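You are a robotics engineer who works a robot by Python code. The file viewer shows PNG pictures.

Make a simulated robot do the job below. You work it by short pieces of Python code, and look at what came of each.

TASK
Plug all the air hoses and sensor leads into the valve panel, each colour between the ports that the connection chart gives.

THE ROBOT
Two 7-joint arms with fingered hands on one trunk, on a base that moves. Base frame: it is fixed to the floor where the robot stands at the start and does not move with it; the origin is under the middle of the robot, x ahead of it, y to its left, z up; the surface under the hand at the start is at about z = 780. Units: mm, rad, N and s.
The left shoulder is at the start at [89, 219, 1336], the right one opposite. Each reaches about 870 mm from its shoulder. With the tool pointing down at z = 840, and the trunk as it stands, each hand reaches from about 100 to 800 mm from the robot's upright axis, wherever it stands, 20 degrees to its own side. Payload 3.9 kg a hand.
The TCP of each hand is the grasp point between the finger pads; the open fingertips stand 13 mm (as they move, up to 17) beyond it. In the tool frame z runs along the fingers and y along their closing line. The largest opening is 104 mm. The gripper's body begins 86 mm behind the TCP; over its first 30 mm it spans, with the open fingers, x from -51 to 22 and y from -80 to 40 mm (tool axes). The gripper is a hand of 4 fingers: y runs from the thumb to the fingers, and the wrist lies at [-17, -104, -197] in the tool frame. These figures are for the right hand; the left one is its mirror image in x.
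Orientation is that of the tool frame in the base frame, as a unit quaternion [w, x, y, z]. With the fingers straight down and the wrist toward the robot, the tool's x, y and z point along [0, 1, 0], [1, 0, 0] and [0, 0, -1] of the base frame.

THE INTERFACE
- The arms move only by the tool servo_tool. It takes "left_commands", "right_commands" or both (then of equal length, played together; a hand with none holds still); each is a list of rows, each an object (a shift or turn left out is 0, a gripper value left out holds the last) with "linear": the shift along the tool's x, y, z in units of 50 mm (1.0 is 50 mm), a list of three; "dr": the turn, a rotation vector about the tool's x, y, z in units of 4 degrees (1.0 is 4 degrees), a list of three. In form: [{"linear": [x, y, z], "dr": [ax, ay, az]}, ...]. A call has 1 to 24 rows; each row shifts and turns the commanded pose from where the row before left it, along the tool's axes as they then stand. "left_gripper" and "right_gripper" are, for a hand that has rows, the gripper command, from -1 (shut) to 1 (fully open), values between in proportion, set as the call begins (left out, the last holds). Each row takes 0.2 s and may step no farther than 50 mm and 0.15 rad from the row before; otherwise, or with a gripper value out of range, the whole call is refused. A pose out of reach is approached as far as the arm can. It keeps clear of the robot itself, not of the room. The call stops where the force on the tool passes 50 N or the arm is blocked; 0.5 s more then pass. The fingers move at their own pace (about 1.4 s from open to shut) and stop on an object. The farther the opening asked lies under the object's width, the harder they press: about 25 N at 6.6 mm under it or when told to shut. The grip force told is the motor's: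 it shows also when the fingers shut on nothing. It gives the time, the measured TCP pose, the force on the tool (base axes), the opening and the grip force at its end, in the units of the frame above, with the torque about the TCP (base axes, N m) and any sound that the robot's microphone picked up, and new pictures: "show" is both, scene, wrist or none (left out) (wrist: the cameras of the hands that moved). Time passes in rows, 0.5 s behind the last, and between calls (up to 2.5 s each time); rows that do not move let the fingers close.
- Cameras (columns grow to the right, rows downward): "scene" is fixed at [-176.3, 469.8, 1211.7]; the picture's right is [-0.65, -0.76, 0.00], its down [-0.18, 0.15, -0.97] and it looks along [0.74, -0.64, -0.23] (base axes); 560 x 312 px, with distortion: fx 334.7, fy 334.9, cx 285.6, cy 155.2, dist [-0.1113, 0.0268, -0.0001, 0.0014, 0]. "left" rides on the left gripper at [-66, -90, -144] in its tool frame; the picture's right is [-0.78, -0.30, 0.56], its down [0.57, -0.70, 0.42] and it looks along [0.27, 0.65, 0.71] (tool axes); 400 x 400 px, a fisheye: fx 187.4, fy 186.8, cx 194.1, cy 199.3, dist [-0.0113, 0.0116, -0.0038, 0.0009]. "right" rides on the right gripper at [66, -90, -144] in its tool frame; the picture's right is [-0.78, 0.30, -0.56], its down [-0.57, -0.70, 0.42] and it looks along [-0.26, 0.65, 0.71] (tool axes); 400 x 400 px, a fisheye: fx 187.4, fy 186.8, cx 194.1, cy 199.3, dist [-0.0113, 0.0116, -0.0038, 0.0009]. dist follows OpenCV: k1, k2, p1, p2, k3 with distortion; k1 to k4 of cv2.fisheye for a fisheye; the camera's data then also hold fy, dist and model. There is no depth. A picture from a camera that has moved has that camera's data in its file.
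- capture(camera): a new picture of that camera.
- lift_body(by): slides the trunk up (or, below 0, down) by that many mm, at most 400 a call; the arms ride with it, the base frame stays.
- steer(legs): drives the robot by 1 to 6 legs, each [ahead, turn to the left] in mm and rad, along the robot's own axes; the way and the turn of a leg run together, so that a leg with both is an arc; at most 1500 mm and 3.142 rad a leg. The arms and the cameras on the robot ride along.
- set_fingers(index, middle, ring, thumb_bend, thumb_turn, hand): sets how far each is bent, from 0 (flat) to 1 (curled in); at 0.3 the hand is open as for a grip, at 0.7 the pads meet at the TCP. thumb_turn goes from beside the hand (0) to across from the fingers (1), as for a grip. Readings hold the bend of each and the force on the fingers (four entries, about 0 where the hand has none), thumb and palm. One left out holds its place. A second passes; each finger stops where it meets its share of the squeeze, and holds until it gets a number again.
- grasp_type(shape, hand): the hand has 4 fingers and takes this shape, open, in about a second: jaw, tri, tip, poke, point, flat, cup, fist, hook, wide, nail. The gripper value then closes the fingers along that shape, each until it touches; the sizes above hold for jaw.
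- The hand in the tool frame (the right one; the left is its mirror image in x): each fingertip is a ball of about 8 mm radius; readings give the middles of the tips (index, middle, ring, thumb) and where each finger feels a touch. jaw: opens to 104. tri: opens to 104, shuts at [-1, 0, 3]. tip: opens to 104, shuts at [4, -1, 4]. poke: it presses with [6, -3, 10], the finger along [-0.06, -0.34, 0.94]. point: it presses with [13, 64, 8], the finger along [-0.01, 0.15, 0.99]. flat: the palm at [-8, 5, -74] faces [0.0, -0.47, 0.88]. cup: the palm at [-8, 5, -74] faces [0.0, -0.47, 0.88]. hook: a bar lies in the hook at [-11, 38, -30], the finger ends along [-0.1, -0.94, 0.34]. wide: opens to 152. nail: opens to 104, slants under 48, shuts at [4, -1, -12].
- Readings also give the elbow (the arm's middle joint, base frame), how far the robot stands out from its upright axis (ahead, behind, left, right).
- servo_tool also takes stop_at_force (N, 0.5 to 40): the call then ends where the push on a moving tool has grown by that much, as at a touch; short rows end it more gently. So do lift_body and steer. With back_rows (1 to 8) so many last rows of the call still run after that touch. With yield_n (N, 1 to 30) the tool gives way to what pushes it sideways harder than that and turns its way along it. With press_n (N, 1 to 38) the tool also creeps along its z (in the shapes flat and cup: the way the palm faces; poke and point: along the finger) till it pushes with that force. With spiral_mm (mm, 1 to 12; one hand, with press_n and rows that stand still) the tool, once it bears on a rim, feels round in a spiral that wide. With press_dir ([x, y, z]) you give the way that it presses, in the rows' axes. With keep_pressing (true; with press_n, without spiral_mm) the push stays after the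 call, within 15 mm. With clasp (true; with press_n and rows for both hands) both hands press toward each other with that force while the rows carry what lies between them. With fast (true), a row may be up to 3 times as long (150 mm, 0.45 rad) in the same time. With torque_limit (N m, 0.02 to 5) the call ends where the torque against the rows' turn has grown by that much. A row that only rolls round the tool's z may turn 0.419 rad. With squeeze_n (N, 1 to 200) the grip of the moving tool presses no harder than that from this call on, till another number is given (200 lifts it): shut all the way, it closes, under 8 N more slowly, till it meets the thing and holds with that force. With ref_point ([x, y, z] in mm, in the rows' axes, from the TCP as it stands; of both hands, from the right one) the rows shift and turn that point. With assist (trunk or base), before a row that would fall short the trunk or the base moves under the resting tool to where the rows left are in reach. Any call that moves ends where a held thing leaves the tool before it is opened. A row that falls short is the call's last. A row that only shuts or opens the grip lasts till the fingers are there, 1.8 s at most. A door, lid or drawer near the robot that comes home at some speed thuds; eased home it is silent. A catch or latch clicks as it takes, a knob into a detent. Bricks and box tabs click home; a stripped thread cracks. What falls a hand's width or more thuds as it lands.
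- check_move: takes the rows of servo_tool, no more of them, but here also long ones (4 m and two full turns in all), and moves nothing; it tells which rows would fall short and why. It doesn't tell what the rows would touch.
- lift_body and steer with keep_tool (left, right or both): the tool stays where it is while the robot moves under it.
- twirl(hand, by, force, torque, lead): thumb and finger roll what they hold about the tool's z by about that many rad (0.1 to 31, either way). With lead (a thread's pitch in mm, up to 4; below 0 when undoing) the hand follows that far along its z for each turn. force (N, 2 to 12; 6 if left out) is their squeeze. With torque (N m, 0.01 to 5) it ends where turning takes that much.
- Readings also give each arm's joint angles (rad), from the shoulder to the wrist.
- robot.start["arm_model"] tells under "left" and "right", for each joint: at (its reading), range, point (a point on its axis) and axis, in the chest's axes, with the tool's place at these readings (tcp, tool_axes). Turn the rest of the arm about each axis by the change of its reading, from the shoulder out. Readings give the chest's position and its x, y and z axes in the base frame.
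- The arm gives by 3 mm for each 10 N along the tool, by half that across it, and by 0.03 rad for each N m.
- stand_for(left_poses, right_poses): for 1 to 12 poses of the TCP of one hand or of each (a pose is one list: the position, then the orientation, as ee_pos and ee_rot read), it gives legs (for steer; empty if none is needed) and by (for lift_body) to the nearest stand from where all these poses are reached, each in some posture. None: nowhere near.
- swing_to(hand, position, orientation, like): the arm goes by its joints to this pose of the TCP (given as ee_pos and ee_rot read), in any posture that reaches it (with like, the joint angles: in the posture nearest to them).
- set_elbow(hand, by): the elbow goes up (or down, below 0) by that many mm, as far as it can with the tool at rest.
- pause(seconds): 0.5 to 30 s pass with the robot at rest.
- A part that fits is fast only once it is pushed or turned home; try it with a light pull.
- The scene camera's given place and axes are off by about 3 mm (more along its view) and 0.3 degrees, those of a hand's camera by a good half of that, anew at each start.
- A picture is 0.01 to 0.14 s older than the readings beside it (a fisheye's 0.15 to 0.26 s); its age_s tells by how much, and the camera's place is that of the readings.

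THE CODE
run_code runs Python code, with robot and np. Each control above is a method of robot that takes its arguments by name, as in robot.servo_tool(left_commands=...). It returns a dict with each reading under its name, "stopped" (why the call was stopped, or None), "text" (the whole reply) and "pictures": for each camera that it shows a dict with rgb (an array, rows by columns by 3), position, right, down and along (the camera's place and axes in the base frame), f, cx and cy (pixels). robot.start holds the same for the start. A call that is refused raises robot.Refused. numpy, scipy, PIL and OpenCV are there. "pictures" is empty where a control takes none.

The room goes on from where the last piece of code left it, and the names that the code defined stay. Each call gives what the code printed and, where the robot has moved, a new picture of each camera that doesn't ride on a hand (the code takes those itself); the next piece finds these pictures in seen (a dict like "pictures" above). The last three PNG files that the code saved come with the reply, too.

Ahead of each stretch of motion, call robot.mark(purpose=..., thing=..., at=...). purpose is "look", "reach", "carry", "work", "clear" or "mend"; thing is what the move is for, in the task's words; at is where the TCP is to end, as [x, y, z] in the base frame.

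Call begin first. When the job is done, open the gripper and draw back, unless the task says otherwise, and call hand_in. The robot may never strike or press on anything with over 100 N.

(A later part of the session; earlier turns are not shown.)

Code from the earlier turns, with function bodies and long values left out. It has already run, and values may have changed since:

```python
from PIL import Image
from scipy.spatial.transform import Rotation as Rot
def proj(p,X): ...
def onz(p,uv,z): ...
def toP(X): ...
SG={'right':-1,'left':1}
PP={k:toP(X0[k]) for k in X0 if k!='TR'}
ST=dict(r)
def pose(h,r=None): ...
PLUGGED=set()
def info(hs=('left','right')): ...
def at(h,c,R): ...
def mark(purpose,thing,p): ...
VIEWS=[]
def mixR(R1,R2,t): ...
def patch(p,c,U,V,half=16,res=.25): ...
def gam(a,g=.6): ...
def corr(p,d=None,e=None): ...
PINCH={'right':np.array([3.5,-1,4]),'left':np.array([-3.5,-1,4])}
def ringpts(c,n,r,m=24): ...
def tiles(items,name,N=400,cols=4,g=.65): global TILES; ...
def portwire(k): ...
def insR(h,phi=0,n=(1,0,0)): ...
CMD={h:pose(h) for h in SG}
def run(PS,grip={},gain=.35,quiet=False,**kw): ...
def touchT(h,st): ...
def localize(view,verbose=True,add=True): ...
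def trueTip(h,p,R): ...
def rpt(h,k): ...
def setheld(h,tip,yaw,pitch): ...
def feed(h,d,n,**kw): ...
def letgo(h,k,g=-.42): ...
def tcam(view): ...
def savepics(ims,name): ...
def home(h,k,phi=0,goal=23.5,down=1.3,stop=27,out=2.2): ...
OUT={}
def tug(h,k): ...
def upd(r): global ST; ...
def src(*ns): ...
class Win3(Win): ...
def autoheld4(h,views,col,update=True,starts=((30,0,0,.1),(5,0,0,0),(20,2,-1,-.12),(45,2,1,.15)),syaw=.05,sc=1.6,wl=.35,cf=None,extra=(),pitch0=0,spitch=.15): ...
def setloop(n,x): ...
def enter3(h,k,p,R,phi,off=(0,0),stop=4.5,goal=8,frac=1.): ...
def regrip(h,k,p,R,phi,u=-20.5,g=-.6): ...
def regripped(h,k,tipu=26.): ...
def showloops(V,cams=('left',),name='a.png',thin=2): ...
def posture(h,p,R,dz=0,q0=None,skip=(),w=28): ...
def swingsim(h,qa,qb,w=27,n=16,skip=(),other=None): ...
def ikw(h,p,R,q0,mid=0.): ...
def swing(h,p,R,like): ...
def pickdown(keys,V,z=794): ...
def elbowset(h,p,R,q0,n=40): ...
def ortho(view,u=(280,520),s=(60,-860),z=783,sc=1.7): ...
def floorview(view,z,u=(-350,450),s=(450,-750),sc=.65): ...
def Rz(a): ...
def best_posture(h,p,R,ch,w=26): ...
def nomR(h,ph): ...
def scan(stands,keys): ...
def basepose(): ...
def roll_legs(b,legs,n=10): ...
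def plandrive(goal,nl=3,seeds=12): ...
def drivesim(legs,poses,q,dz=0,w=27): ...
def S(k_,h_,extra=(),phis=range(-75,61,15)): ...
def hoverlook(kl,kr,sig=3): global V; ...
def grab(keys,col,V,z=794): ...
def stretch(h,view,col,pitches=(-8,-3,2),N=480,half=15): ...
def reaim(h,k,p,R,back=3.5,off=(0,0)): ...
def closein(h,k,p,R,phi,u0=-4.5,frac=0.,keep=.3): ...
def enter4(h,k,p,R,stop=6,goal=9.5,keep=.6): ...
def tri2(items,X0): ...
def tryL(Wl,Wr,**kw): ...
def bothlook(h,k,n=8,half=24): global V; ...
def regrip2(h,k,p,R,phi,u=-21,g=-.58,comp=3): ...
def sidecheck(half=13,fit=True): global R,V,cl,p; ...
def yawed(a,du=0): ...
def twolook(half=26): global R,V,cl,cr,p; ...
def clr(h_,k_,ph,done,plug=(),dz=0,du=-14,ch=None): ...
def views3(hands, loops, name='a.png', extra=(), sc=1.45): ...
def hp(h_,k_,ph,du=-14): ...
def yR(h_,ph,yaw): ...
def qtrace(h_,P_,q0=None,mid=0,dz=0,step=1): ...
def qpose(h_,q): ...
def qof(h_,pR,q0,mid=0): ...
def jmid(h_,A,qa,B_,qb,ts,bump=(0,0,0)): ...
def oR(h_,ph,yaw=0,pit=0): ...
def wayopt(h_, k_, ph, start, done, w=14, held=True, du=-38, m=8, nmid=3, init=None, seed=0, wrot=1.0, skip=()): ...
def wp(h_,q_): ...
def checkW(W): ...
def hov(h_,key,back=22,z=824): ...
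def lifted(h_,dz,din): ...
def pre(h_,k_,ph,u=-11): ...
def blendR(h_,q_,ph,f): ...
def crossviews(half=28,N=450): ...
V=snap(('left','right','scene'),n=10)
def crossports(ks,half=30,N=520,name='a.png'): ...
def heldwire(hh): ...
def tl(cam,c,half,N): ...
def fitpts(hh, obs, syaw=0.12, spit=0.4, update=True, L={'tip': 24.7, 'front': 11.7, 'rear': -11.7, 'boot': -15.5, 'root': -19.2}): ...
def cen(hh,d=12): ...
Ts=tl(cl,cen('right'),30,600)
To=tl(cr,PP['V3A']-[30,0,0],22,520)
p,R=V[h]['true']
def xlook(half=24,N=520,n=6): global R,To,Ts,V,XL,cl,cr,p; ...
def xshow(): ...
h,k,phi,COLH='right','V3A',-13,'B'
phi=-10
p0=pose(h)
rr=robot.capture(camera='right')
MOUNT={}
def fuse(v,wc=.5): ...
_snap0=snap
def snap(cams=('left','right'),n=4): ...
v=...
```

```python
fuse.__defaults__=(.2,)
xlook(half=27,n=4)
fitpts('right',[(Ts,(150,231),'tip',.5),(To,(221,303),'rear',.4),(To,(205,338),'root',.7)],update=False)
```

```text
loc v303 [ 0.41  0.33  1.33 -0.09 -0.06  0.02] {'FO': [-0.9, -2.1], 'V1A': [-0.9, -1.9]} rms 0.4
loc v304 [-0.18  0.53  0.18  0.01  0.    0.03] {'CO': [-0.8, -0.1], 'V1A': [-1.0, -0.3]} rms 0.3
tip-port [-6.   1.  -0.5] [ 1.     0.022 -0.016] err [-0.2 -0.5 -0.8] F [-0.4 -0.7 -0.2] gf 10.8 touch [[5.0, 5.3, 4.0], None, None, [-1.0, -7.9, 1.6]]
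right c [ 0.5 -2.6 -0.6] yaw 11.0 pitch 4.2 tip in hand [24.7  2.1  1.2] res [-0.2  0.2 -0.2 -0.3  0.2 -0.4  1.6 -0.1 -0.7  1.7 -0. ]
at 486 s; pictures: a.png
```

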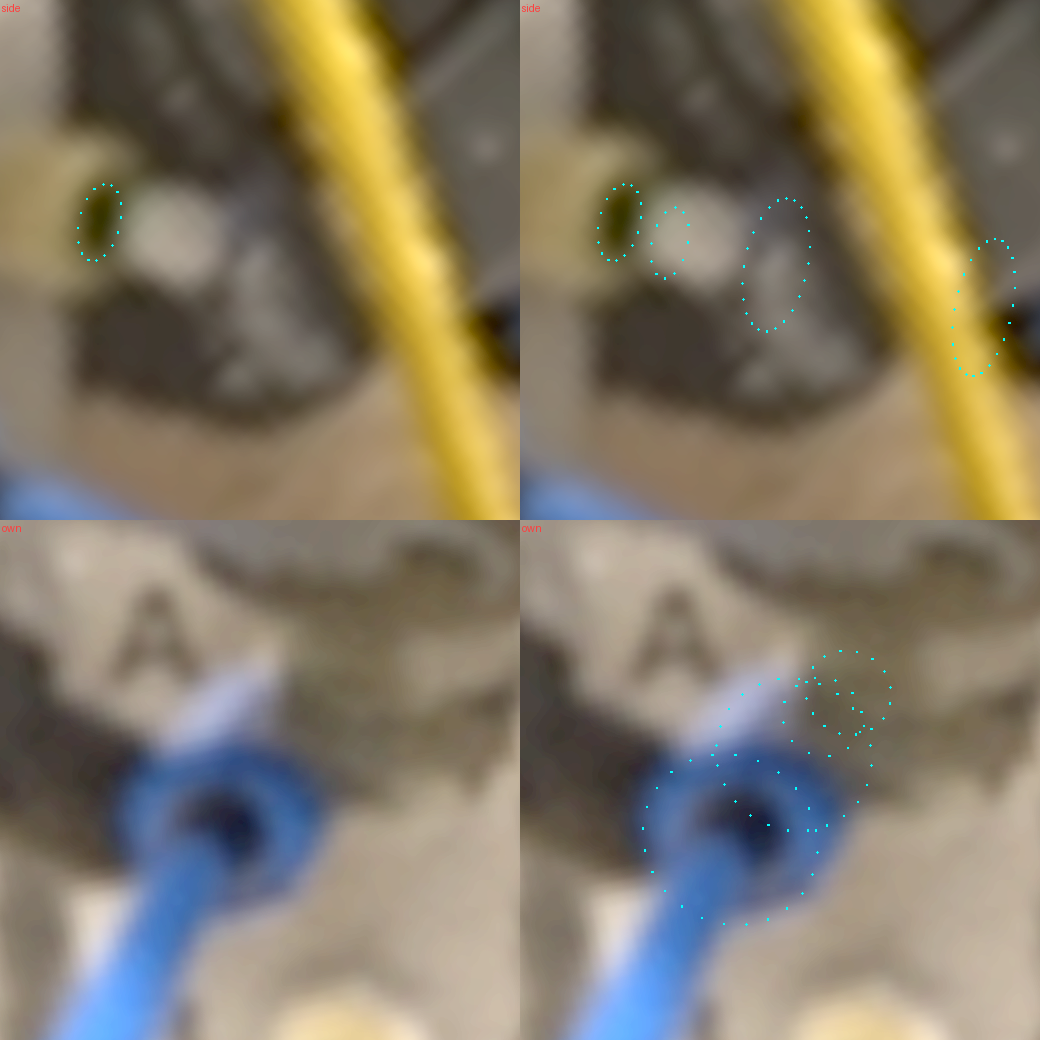

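```python
for kw in (dict(pitch0=.06,spitch=.05),dict(pitch0=.06,spitch=.05,yaw0=.12)):
    w=autoheld4(h,[V[h]],'B',**kw)[0];print((trueTip(h,p,R)[0]-PP[k]).round(1),trueTip(h,p,R)[1].round(3))
savepics([w.pic(400)],'b.png')
fitpts('right',[(Ts,(150,232),'tip',.5),(Ts,(500,328),'boot',1.),(To,(222,305),'rear',.4),(To,(205,340),'root',.7)],syaw=.09)
print((trueTip(h,p,R)[0]-PP[k]).round(1),trueTip(h,p,R)[1].round(3));xshow()
```

```text
right [304] c [ 2.  -1.9 -1.2] yaw 6.7 pitch 6.3 roll 20 tip [27.7  1.1  1.7] cost 72 | touch [[0.5, 6.4, 0.2], [0.6, -7.9, 3.6]] | alt [(73, [27.9, 1.0, 1.6]), (166, [26.9, -4.3, 0.2]), (166, [27.0, -3.8, 0.1])]
[-4.6  0.7  1.9] [0.999 0.003 0.046]
right [304] c [ 2.1 -1.5 -1.3] yaw 8.6 pitch 5.4 roll 16 tip [27.7  2.4  1.1] cost 66 | touch [[0.5, 6.4, 0.2], [0.6, -7.9, 3.6]] | alt [(67, [27.4, 2.2, 1.2]), (70, [26.8, 2.6, 0.9]), (87, [28.0, 1.6, 0.2])]
[-4.5  1.8  1.1] [0.999 0.033 0.026]
right c [ 1.3 -2.6 -1.3] yaw 8.9 pitch 4.0 tip in hand [25.6  1.2  0.4] res [-0.3  0.1 -2.1 -1.1 -0.8 -0.7 -0.1 -0.8  1.7 -0.1 -0.4  1.9  0.3]
[-6.8  0.8  0.7] [ 0.999  0.034 -0.   ]
at 486 s; pictures: b.png, a.png
```

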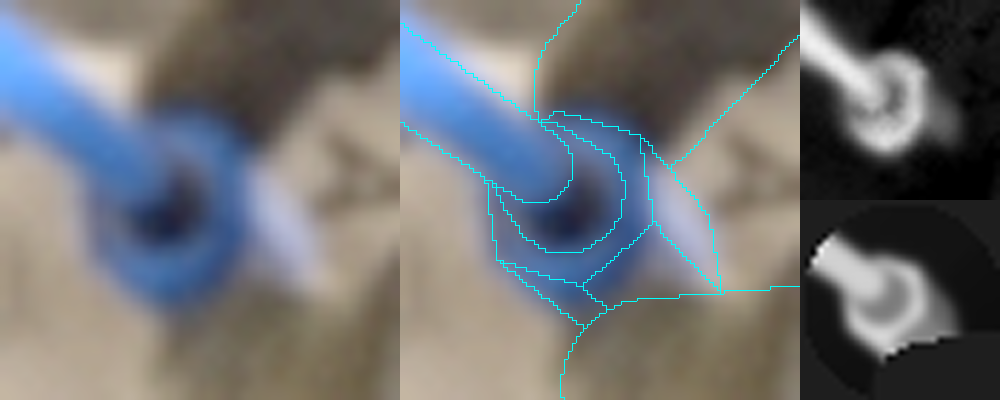

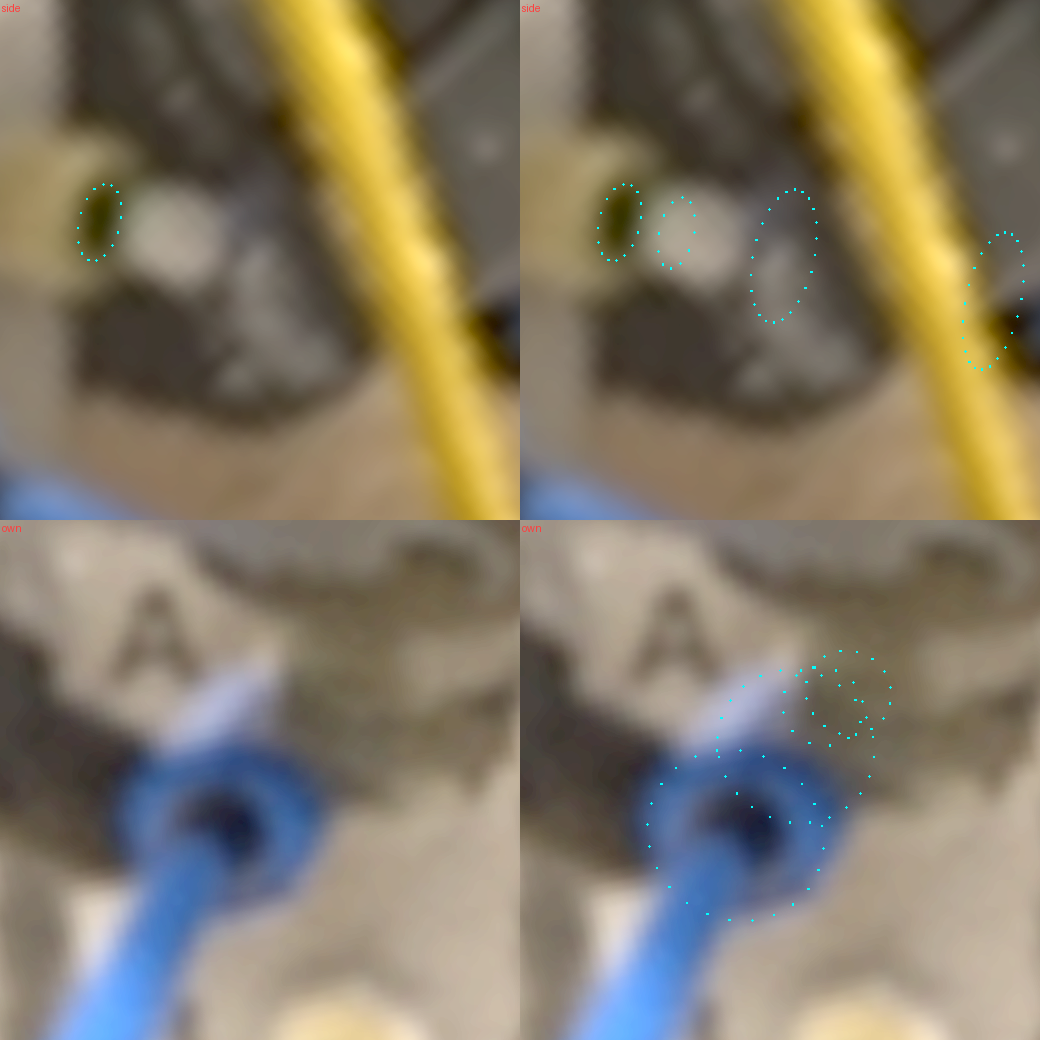

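```python
mark('work','blue hose plug into V3A',at(h,PP[k]-[14,0,0],insR(h,phi))[0])
pc,Rc=CMD[h];r=run({h:[(pc+np.array(x),Rc) for x in ([2,-.7,-.6],[4.6,-.8,-.7])]},gain=0,quiet=True)
xlook(half=16,n=3)
```

```text
loc v305 [ 0.36  0.21  1.34 -0.09 -0.05  0.02] {'FO': [-0.8, -2.1], 'V1A': [-0.6, -1.9]} rms 0.4
loc v306 [-0.09  0.5  -0.02 -0.04 -0.    0.02] {'CO': [-0.8, 0.4], 'V1A': [-0.7, -0.1]} rms 0.4
tip-port [-3.7 -0.3  0.1] [ 0.999  0.034 -0.002] err [-2.2 -0.7 -0.4] F [-0.4  0.8  0. ] gf 11.1 touch [[5.2, 4.6, 3.4], None, None, [-1.0, -7.6, 2.5]]
at 486 s; pictures: scene, a.png
```

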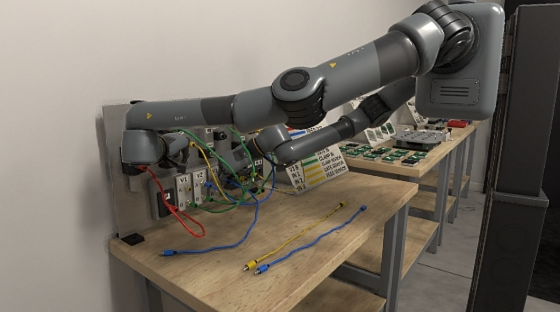

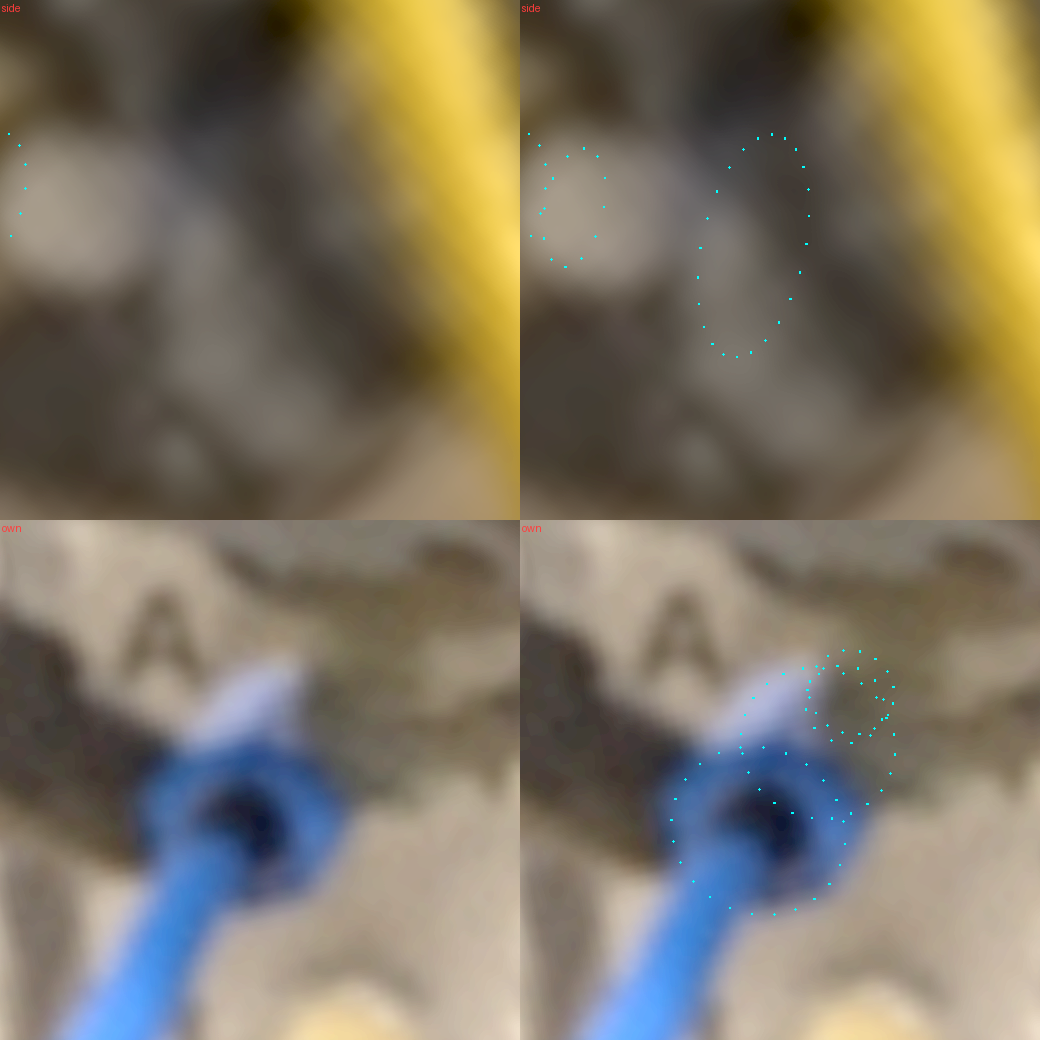

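```python
pc,Rc=CMD[h];r=run({h:[(pc+np.array([x,.2,-.1]),Rc) for x in (2,4,6,8.3,10.6,13,15)]},gain=0,quiet=True,stop_at_force=5.5);rpt(h,k)
xlook(half=27,n=3)
```

```text
>> stopped in row 6 (right hand): the force on the tool changed by as much as was asked; the commanded pose now lies on the row's line, as far along as the tool got
right tip-port (reading) [ 4.2 -1.4 -0.2] n [ 1.     0.031 -0.002] F [-0.8 -2.1  0.5] T [-0.01  0.01 -0.04] gf 22.1 ff [19.7, 0.0, 0.0, 0.0, 21.2, 0.0] touch [[5.0, 3.8, 3.4], None, None, [-2.9, -7.9, 1.6]]
loc v307 [ 0.28  0.43  1.47 -0.09 -0.07  0.  ] {'FO': [-0.5, -2.3], 'V1A': [-1.0, -1.9]} rms 0.6
loc v308 [ 0.13  0.28 -0.02 -0.02  0.02 -0.02] {'CO': [0.1, 0.4], 'V1A': [-0.3, -0.2]} rms 0.4
tip-port [ 4.3 -1.1 -0.4] [ 1.     0.031 -0.002] err [0. 0. 0.] F [-0.8 -2.1  0.5] gf 22.1 touch [[5.0, 3.8, 3.4], None, None, [-2.9, -7.9, 1.6]]
at 488 s; pictures: scene, a.png
```

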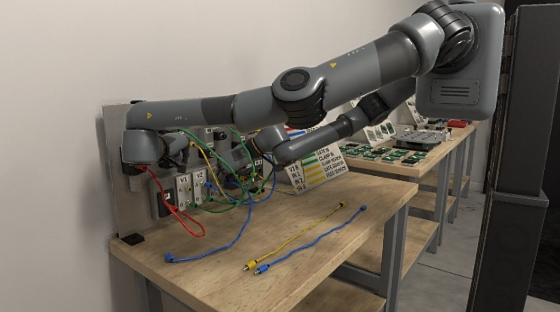

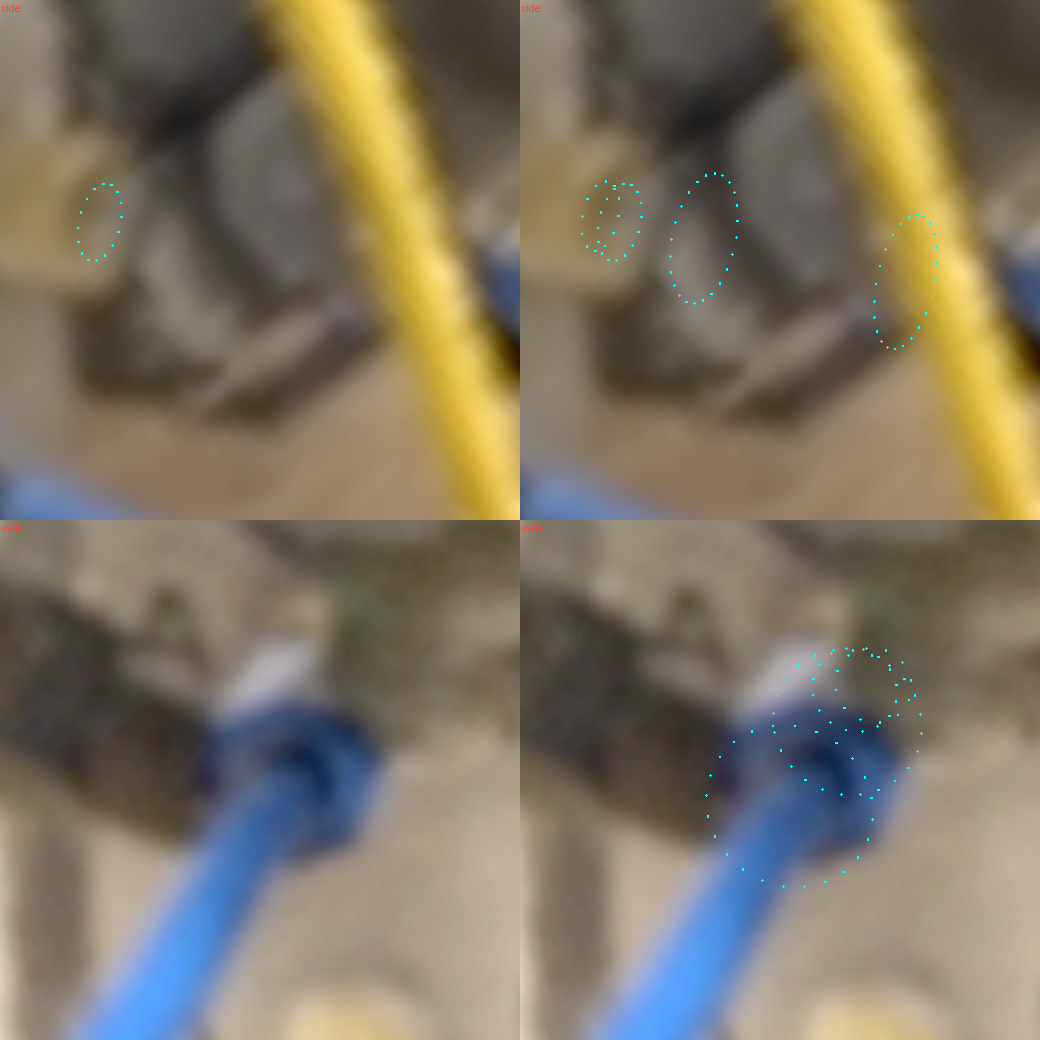

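```python
V=snap(('left','right'),n=6);localize(V['left'],add=False);p,R=localize(V[h]);co,cw=tcam(V['left']),tcam(V[h])
ax=[ringpts(PP[k]+[x,0,0],[1,0,0],r_) for x,r_ in ((-9,7),(-32.4,7),(-40,3.5))]+portwire(k)
tiles([(co,PP[k]-[25,0,0],34,[],'side'),(co,PP[k]-[25,0,0],34,ax,'side'),(co,PP[k]-[3,0,0],12,portwire(k),'side'),(cw,PP[k]-[28,0,0],20,ax,'own')],'a.png',N=600,cols=2)
w=autoheld4(h,[V[h]],'B',pitch0=-.05,yaw0=.2,syaw=.15,update=False)[0];savepics([w.pic(400)],'b.png');info([h])
```

```text
loc v309 [ 0.27  0.43  1.49 -0.09 -0.07  0.  ] {'FO': [-0.5, -2.3], 'V1A': [-1.0, -1.9]} rms 0.6
loc v310 [ 0.12  0.27 -0.01 -0.02  0.02 -0.02] {'CO': [0.1, 0.4], 'V1A': [-0.3, -0.2]} rms 0.4
right [310] c [ 3.  -2.2 -0.6] yaw 12.1 pitch 2.6 roll 14 tip [28.4  3.3  0.5] cost 55 | touch [[-0.2, 4.9, 0.3], [1.8, -8.4, 5.0]] | alt [(55, [28.6, 2.9, 1.1]), (55, [28.3, 3.2, 0.6]), (58, [28.6, 3.6, 0.0])]
right pinch [ 691.8 -187.8  892.1] F [-0.8 -2.1  0.5] w 7.1 gf 22.1 tips [7.3, 8.7, 2.8] [-5.7, -11.5, 2.3] ff [19.7, 0.0, 0.0, 0.0, 21.2, 0.0] q [ 0.88 -0.02 -1.17  0.88 -0.14 -0.67  0.21]
at 488 s; pictures: a.png, b.png
```

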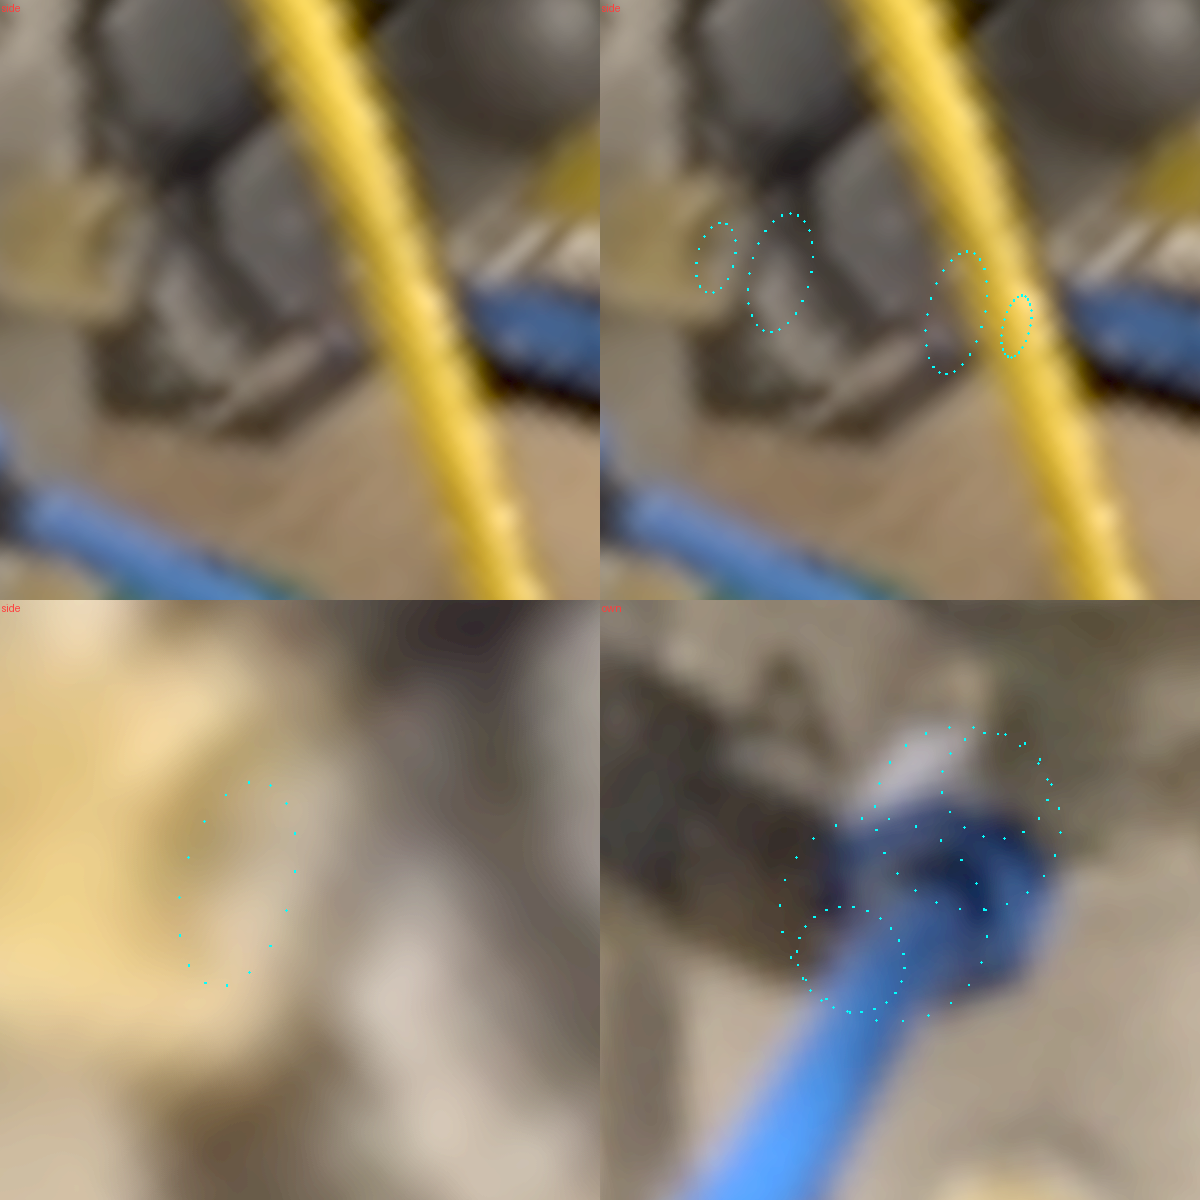

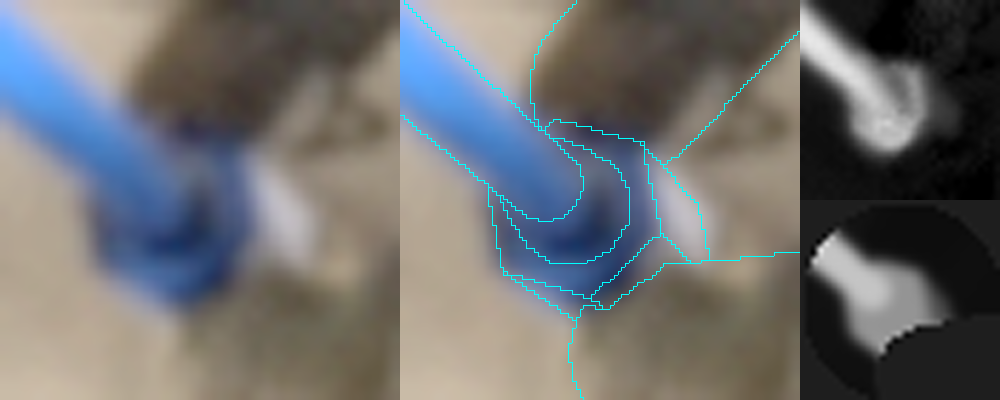

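```python
def regrip3(h,k,p,R,phi,u=-21,g=-.58,comp=3,yaw=4,off=(0,0)):
    setheld(h,[27,-SG[h]*26*np.sin(np.radians(yaw)),26*np.sin(np.radians(comp))],-SG[h]*yaw,comp);R2=insR(h,phi);w_=np.array([0,SG[h]*np.sin(np.radians(phi)),np.cos(np.radians(phi))])
    F=toP(ST[h+'_force']);pc,Rc=CMD[h];Re=Rc@R.T;a,b=at(h,PP[k]+[u,off[0],off[1]]-.7*w_,R2);rel=F*np.array([.45,.25,.25]);print('shift',(a+R2@PINCH[h]-p-R@PINCH[h]).round(1),np.degrees(Rot.from_matrix(b@R.T).as_rotvec()).round(1))
    tg=(pc+(a-p)+rel,Re@b)
    if F[0]<-4: run({h:[(pc+rel*.85,Rc)]},gain=0,quiet=True)
    p0=CMD[h][0]
    run({h:[(p0,Rc),(p0+(tg[0]-p0)*.2,mixR(Rc,tg[1],.2)),(p0+(tg[0]-p0)*.65,mixR(Rc,tg[1],.65)),tg]},grip={h:g},gain=0,quiet=True);info([h])
mark('mend','blue plug at V3A: centre the pinch',at(h,PP[k]-[21,0,0],insR(h,phi))[0])
regrip3(h,k,p,R,phi,u=-21.5,off=(-.7,0),yaw=5)
def seatlook(dep=6,half=30):
    global V,p,R,Ts,To
    o='left' if h=='right' else 'right'
    V=snap(('left','right'),n=3);localize(V[o],add=False,verbose=False);p,R=localize(V[h]);co,cw=tcam(V[o]),tcam(V[h]);print('pinch-port',(p+R@PINCH[h]-PP[k]).round(1),'err',(pose(h)[0]-CMD[h][0]).round(1))
    t=touchT(h,ST)
    if t is not None: print('touch',((p+t@R.T)-PP[k]).round(1).tolist())
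    ax=[ringpts(PP[k]+[x+dep,0,0],[1,0,0],r_) for x,r_ in ((-13,7),(-36.4,7),(-44,3.5))]+portwire(k)
    tiles([(co,PP[k]-[22,0,0],half,ax,'side'),(cw,PP[k]-[24,0,0],20,ax,'own')],'a.png',N=600,cols=2)
seatlook()
```

```text
shift [-0.2 -1.9 -1.2] [ 0.4 -0.3  2.2]
right pinch [ 690.9 -191.4  890.9] F [-0.3  0.3  0.1] w 22.1 gf 0.0 tips [7.5, 17.2, 3.0] [0.2, -19.3, 2.2] ff [0.0, 0.0, 0.1, 0.1, 0.0, 0.0] q [ 0.86  0.01 -1.18  0.91 -0.14 -0.64  0.2 ]
loc v312 [-0.1   0.77  0.33  0.02  0.02  0.01] {'CO': [-0.6, -0.0], 'V1A': [-1.4, -0.7]} rms 0.6
pinch-port [-22.4  -1.9  -0.2] err [-0.3 -1.3 -0.1]
at 490 s; pictures: scene, a.png
```

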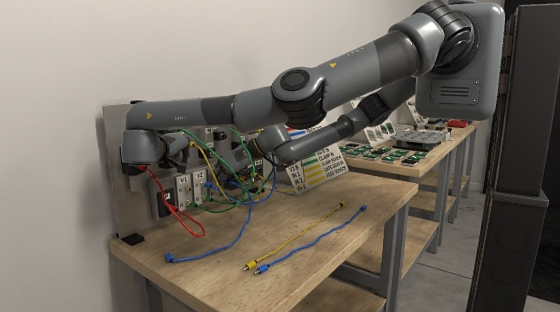

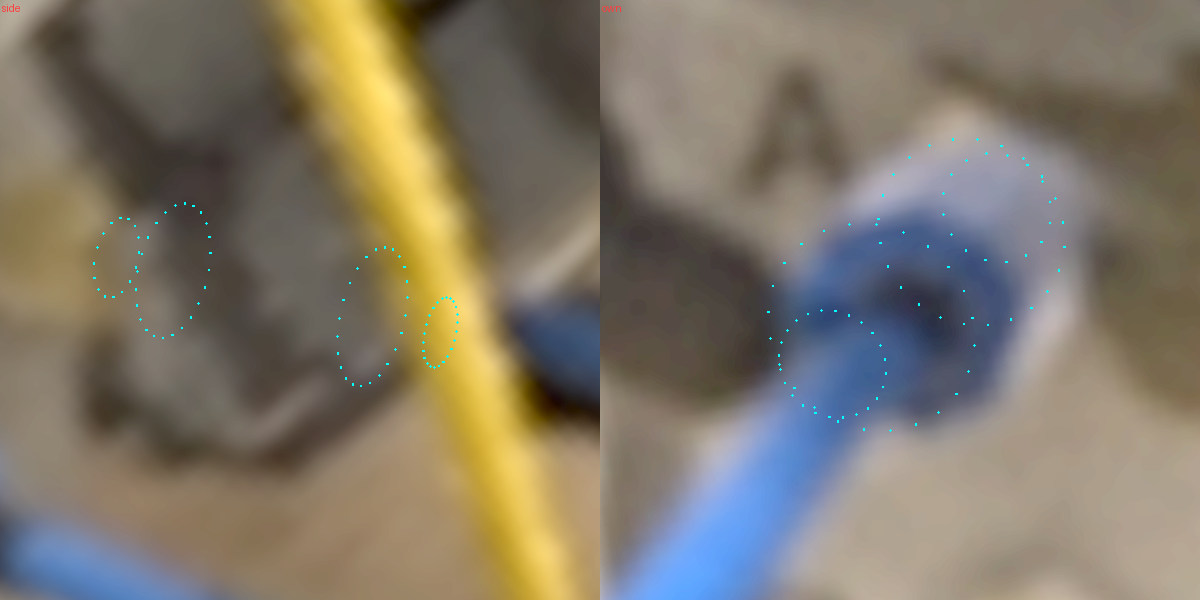

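```python
feed(h,[1.2,1.0,0],1)
ok=regripped(h,k,tipu=27.);print(ok);seatlook()
```

```text
right pinch [ 691.4 -192.2  889.8] F [-3.3 -3.6 -0.6] w 10.6 gf 25.1 tips [8.5, 11.1, 3.1] [-3.1, -10.1, 1.2] ff [21.5, 0.1, 0.0, 0.1, 23.2, 0.0] q [ 0.86  0.01 -1.18  0.9  -0.14 -0.64  0.2 ]
right touch [[4.6, 7.9, 2.1], None, None, [-2.8, -5.3, -0.3]]
right tip-port (reading) [ 5.2 -3.6 -1.6] n [ 1. -0.  0.] F [-3.3 -3.6 -0.6] T [ 0.01 -0.   -0.07] gf 25.1 ff [21.5, 0.1, 0.0, 0.1, 23.2, 0.0] touch [[4.6, 7.9, 2.1], None, None, [-2.8, -5.3, -0.3]]
touch rel port [[-21.1, 5.4, -1.0], [-21.2, -8.3, 6.0]]
True
loc v314 [ 0.04  0.71  0.21 -0.01  0.02 -0.  ] {'CO': [-0.4, 0.4], 'V1A': [-1.0, -0.7]} rms 0.8
pinch-port [-21.8  -3.   -1.4] err [-1.  -3.  -1.2]
touch [[-21.2, 6.0, -0.8], [-21.3, -7.6, 6.2]]
at 492 s; pictures: scene, a.png
```

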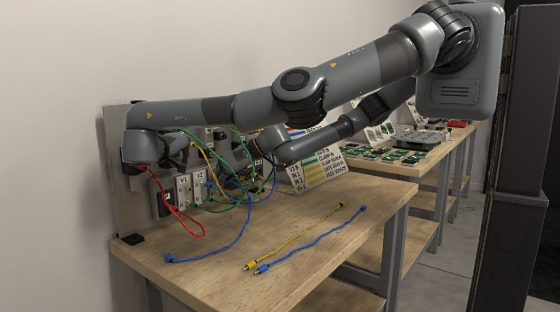

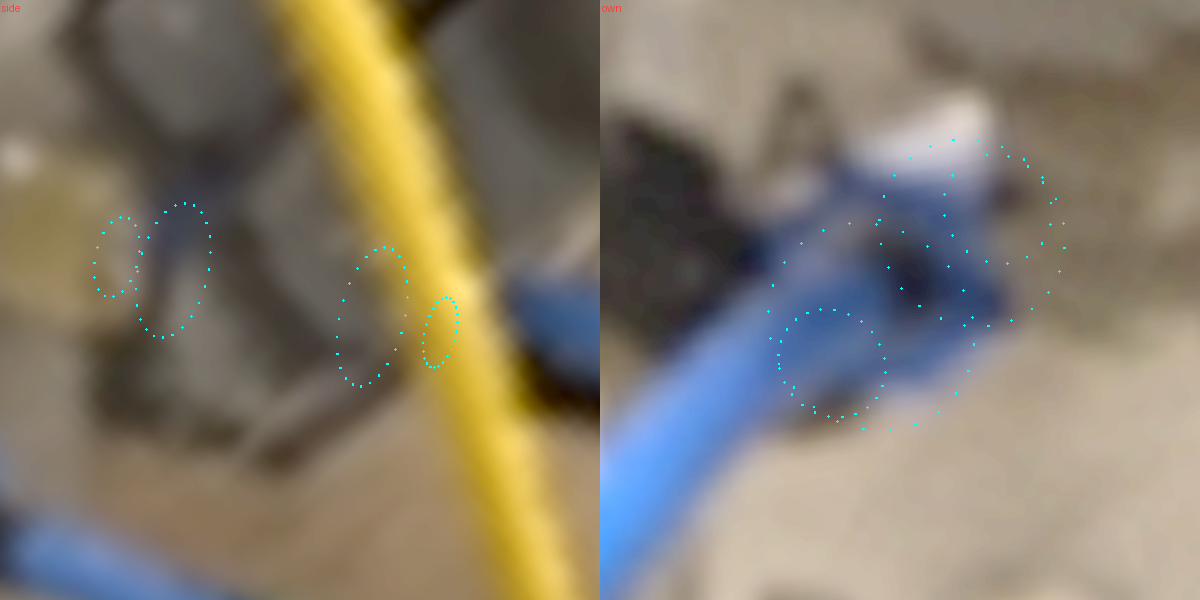

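```python
mark('work','blue hose plug into V3A',at(h,PP[k]-[11,0,0],insR(h,phi))[0])
feed(h,[1.2,-2.2,-2.8],2);rpt(h,k);t=touchT(h,ST);p1,R1=pose(h);tc=((p1+t@R1.T)-PP[k]);print(tc.round(1))
if abs(tc[:,2].mean())<1.8:
    ok=home(h,k,phi,down=.9,out=2.5,goal=24.5);print('snap',ok)
seatlook(dep=13)
```

```text
right tip-port (reading) [ 6.9 -3.3 -3.1] n [1.    0.003 0.002] F [-4.8 -1.9  0.9] T [-0.04 -0.02 -0.02] gf 25.2 ff [23.4, 0.0, 0.0, 0.0, 23.3, 0.0] touch [[5.4, 7.4, 1.6], None, None, [-1.8, -5.0, 0.0]]
[[-20.5   5.4  -2.7]
 [-20.   -7.6   3.5]]
>> heard: snap
right tip-port (reading) [14.6 -1.  -2.8] n [ 1.     0.013 -0.003] F [-16.7  -0.3  -0.1] T [0.03 0.06 0.02] gf 24.9 ff [25.7, 0.0, 0.1, 0.0, 23.9, 0.1] touch [[5.1, 8.5, 1.8], None, None, [0.1, -6.1, -0.3]]
snap True
loc v316 [-0.48  0.39  0.12  0.03  0.    0.05] {'CO': [-1.0, -0.4], 'V1A': [-1.3, 0.1]} rms 0.3
pinch-port [-13.   -1.2  -2.6] err [0. 0. 0.]
touch [[-12.8, 8.6, -2.0], [-14.5, -6.1, 2.8]]
at 495 s; pictures: scene, a.png
```

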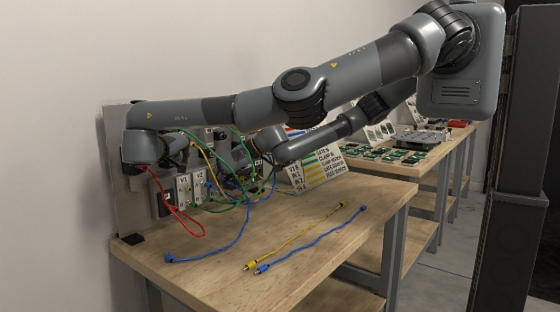

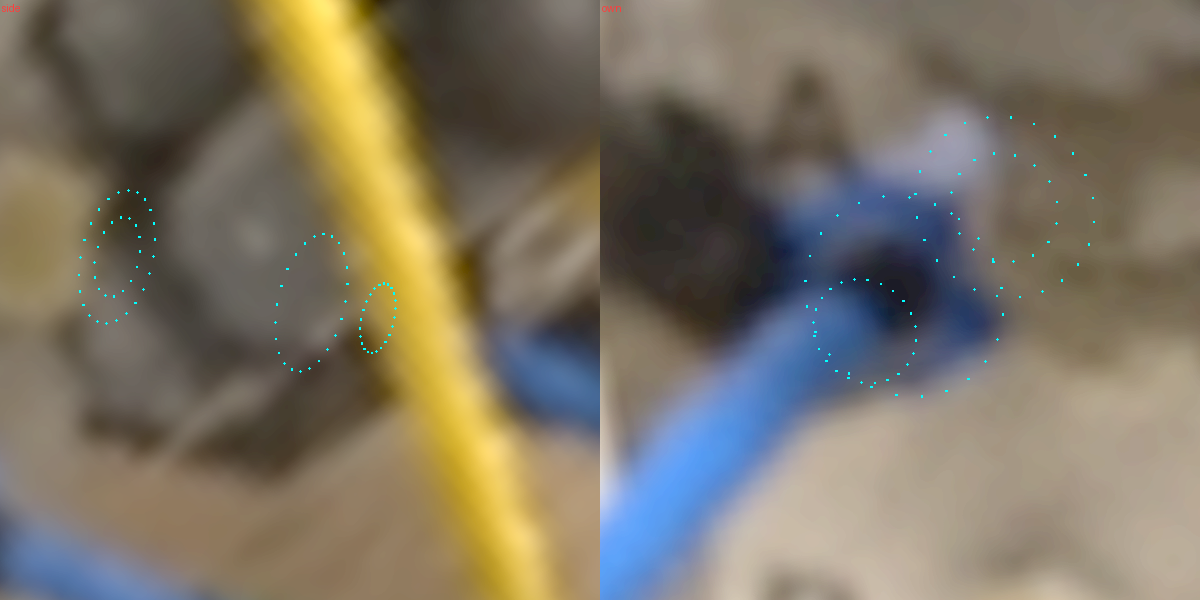

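```python
mark('work','blue plug at V3A: light pull test',pose(h)[0]-[3,0,0])
OUT[h]=OUT[h]+[0,0,-1.5];ok=tug(h,k);F=toP(ST[h+'_force'])
if ok and F[0]<2.8: feed(h,[-2.2,0,0],1);rpt(h,k)
if toP(ST[h+'_force'])[0]>2:
    mark('clear','blue plug at V3A',pose(h)[0]);letgo(h,k,g=-.52)
    V=snap(('left','right','scene'),n=6)
    for c in ('left','right'): localize(V[c],add=False)
    Image.fromarray(np.hstack([np.array(Image.fromarray(gam(V[c]['rgb'].astype(float),.8)).resize((800,800),Image.LANCZOS)) for c in ('left','right')])).save('c.png')
    c0=onz(tcam(V['scene']),(168,258),787);print(c0)
    ims=[patch(tcam(V[c]),np.array([570,-40,786.]),[0,-1,0],[-1,0,0],150,.5) for c in ('scene','right','left')]
    Image.fromarray(gam(np.hstack(ims).astype(float),.8)).save('b.png')
```

```text
right tip-port (reading) [12.4 -3.3 -3.6] n [1.    0.008 0.001] F [ 6.1  3.1 -0.2] T [ 0.04 -0.03  0.04] gf 25.4 ff [23.2, 0.1, 0.1, 0.0, 19.8, 0.0] touch [[4.6, 8.3, 1.9], None, None, [-1.4, -4.7, 0.4]]
open 25.6
loc v317 [ 0.62  0.36  0.8  -0.06 -0.04  0.06] {'FO': [-1.7, -1.4], 'V1A': [-1.0, -1.5]} rms 0.3
loc v318 [-0.37  1.35  0.89  0.06  0.    0.04] {'CO': [-1.7, -0.9], 'V1A': [-2.4, -1.4]} rms 0.8
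[586.8088987  103.65370327 787.        ]
at 497 s; pictures: scene, c.png, b.png
```

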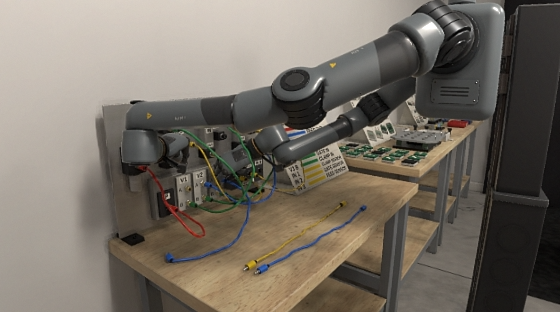

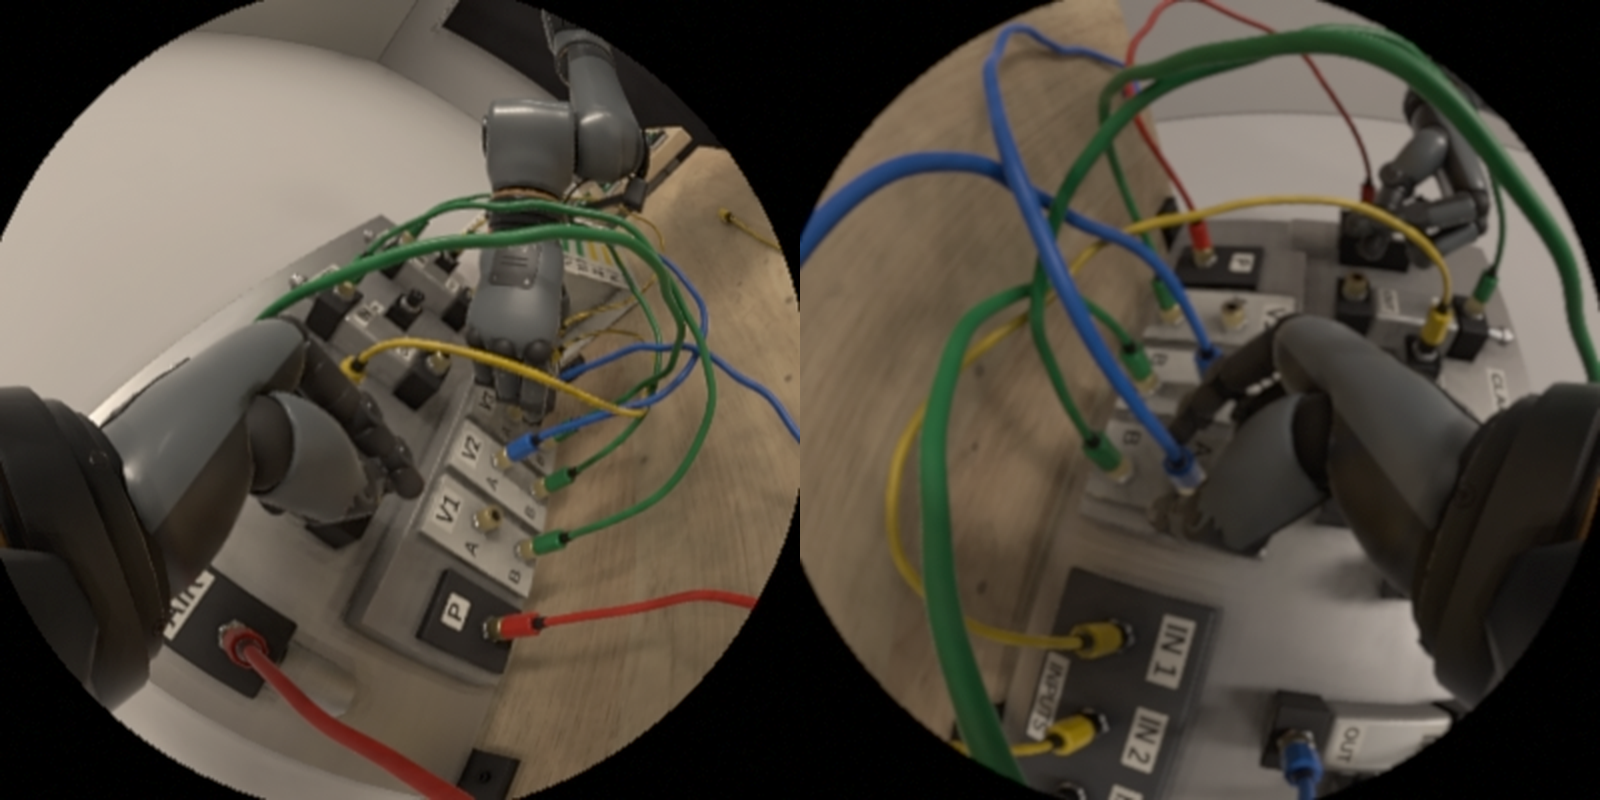

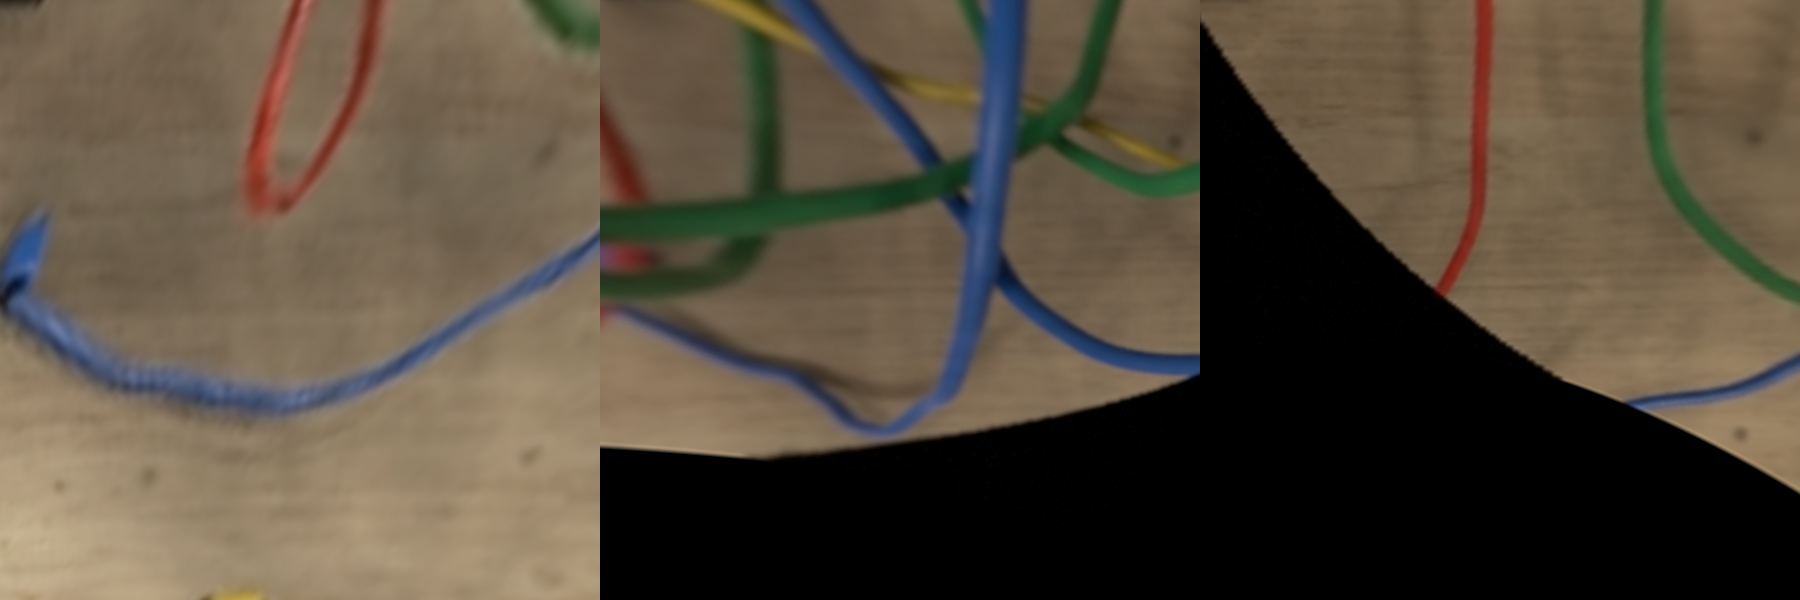

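```python
Vs=snap(('scene',),n=12)['scene'];cs=tcam(Vs)
c0=np.array([590,100,787.])
tiles([(cs,c0,45,[],'scene'),(tcam(V['right']),c0,60,[],'right')],'a.png',N=700,cols=2)
Image.fromarray(gam(patch(cs,np.array([580,90,786.]),[0,-1,0],[-1,0,0],70,.2).astype(float),.8)).save('b.png');print(cs['position'])
```

```text
[ -71.86169714  503.17907265 1212.08351573]
at 497 s; pictures: a.png, b.png
```

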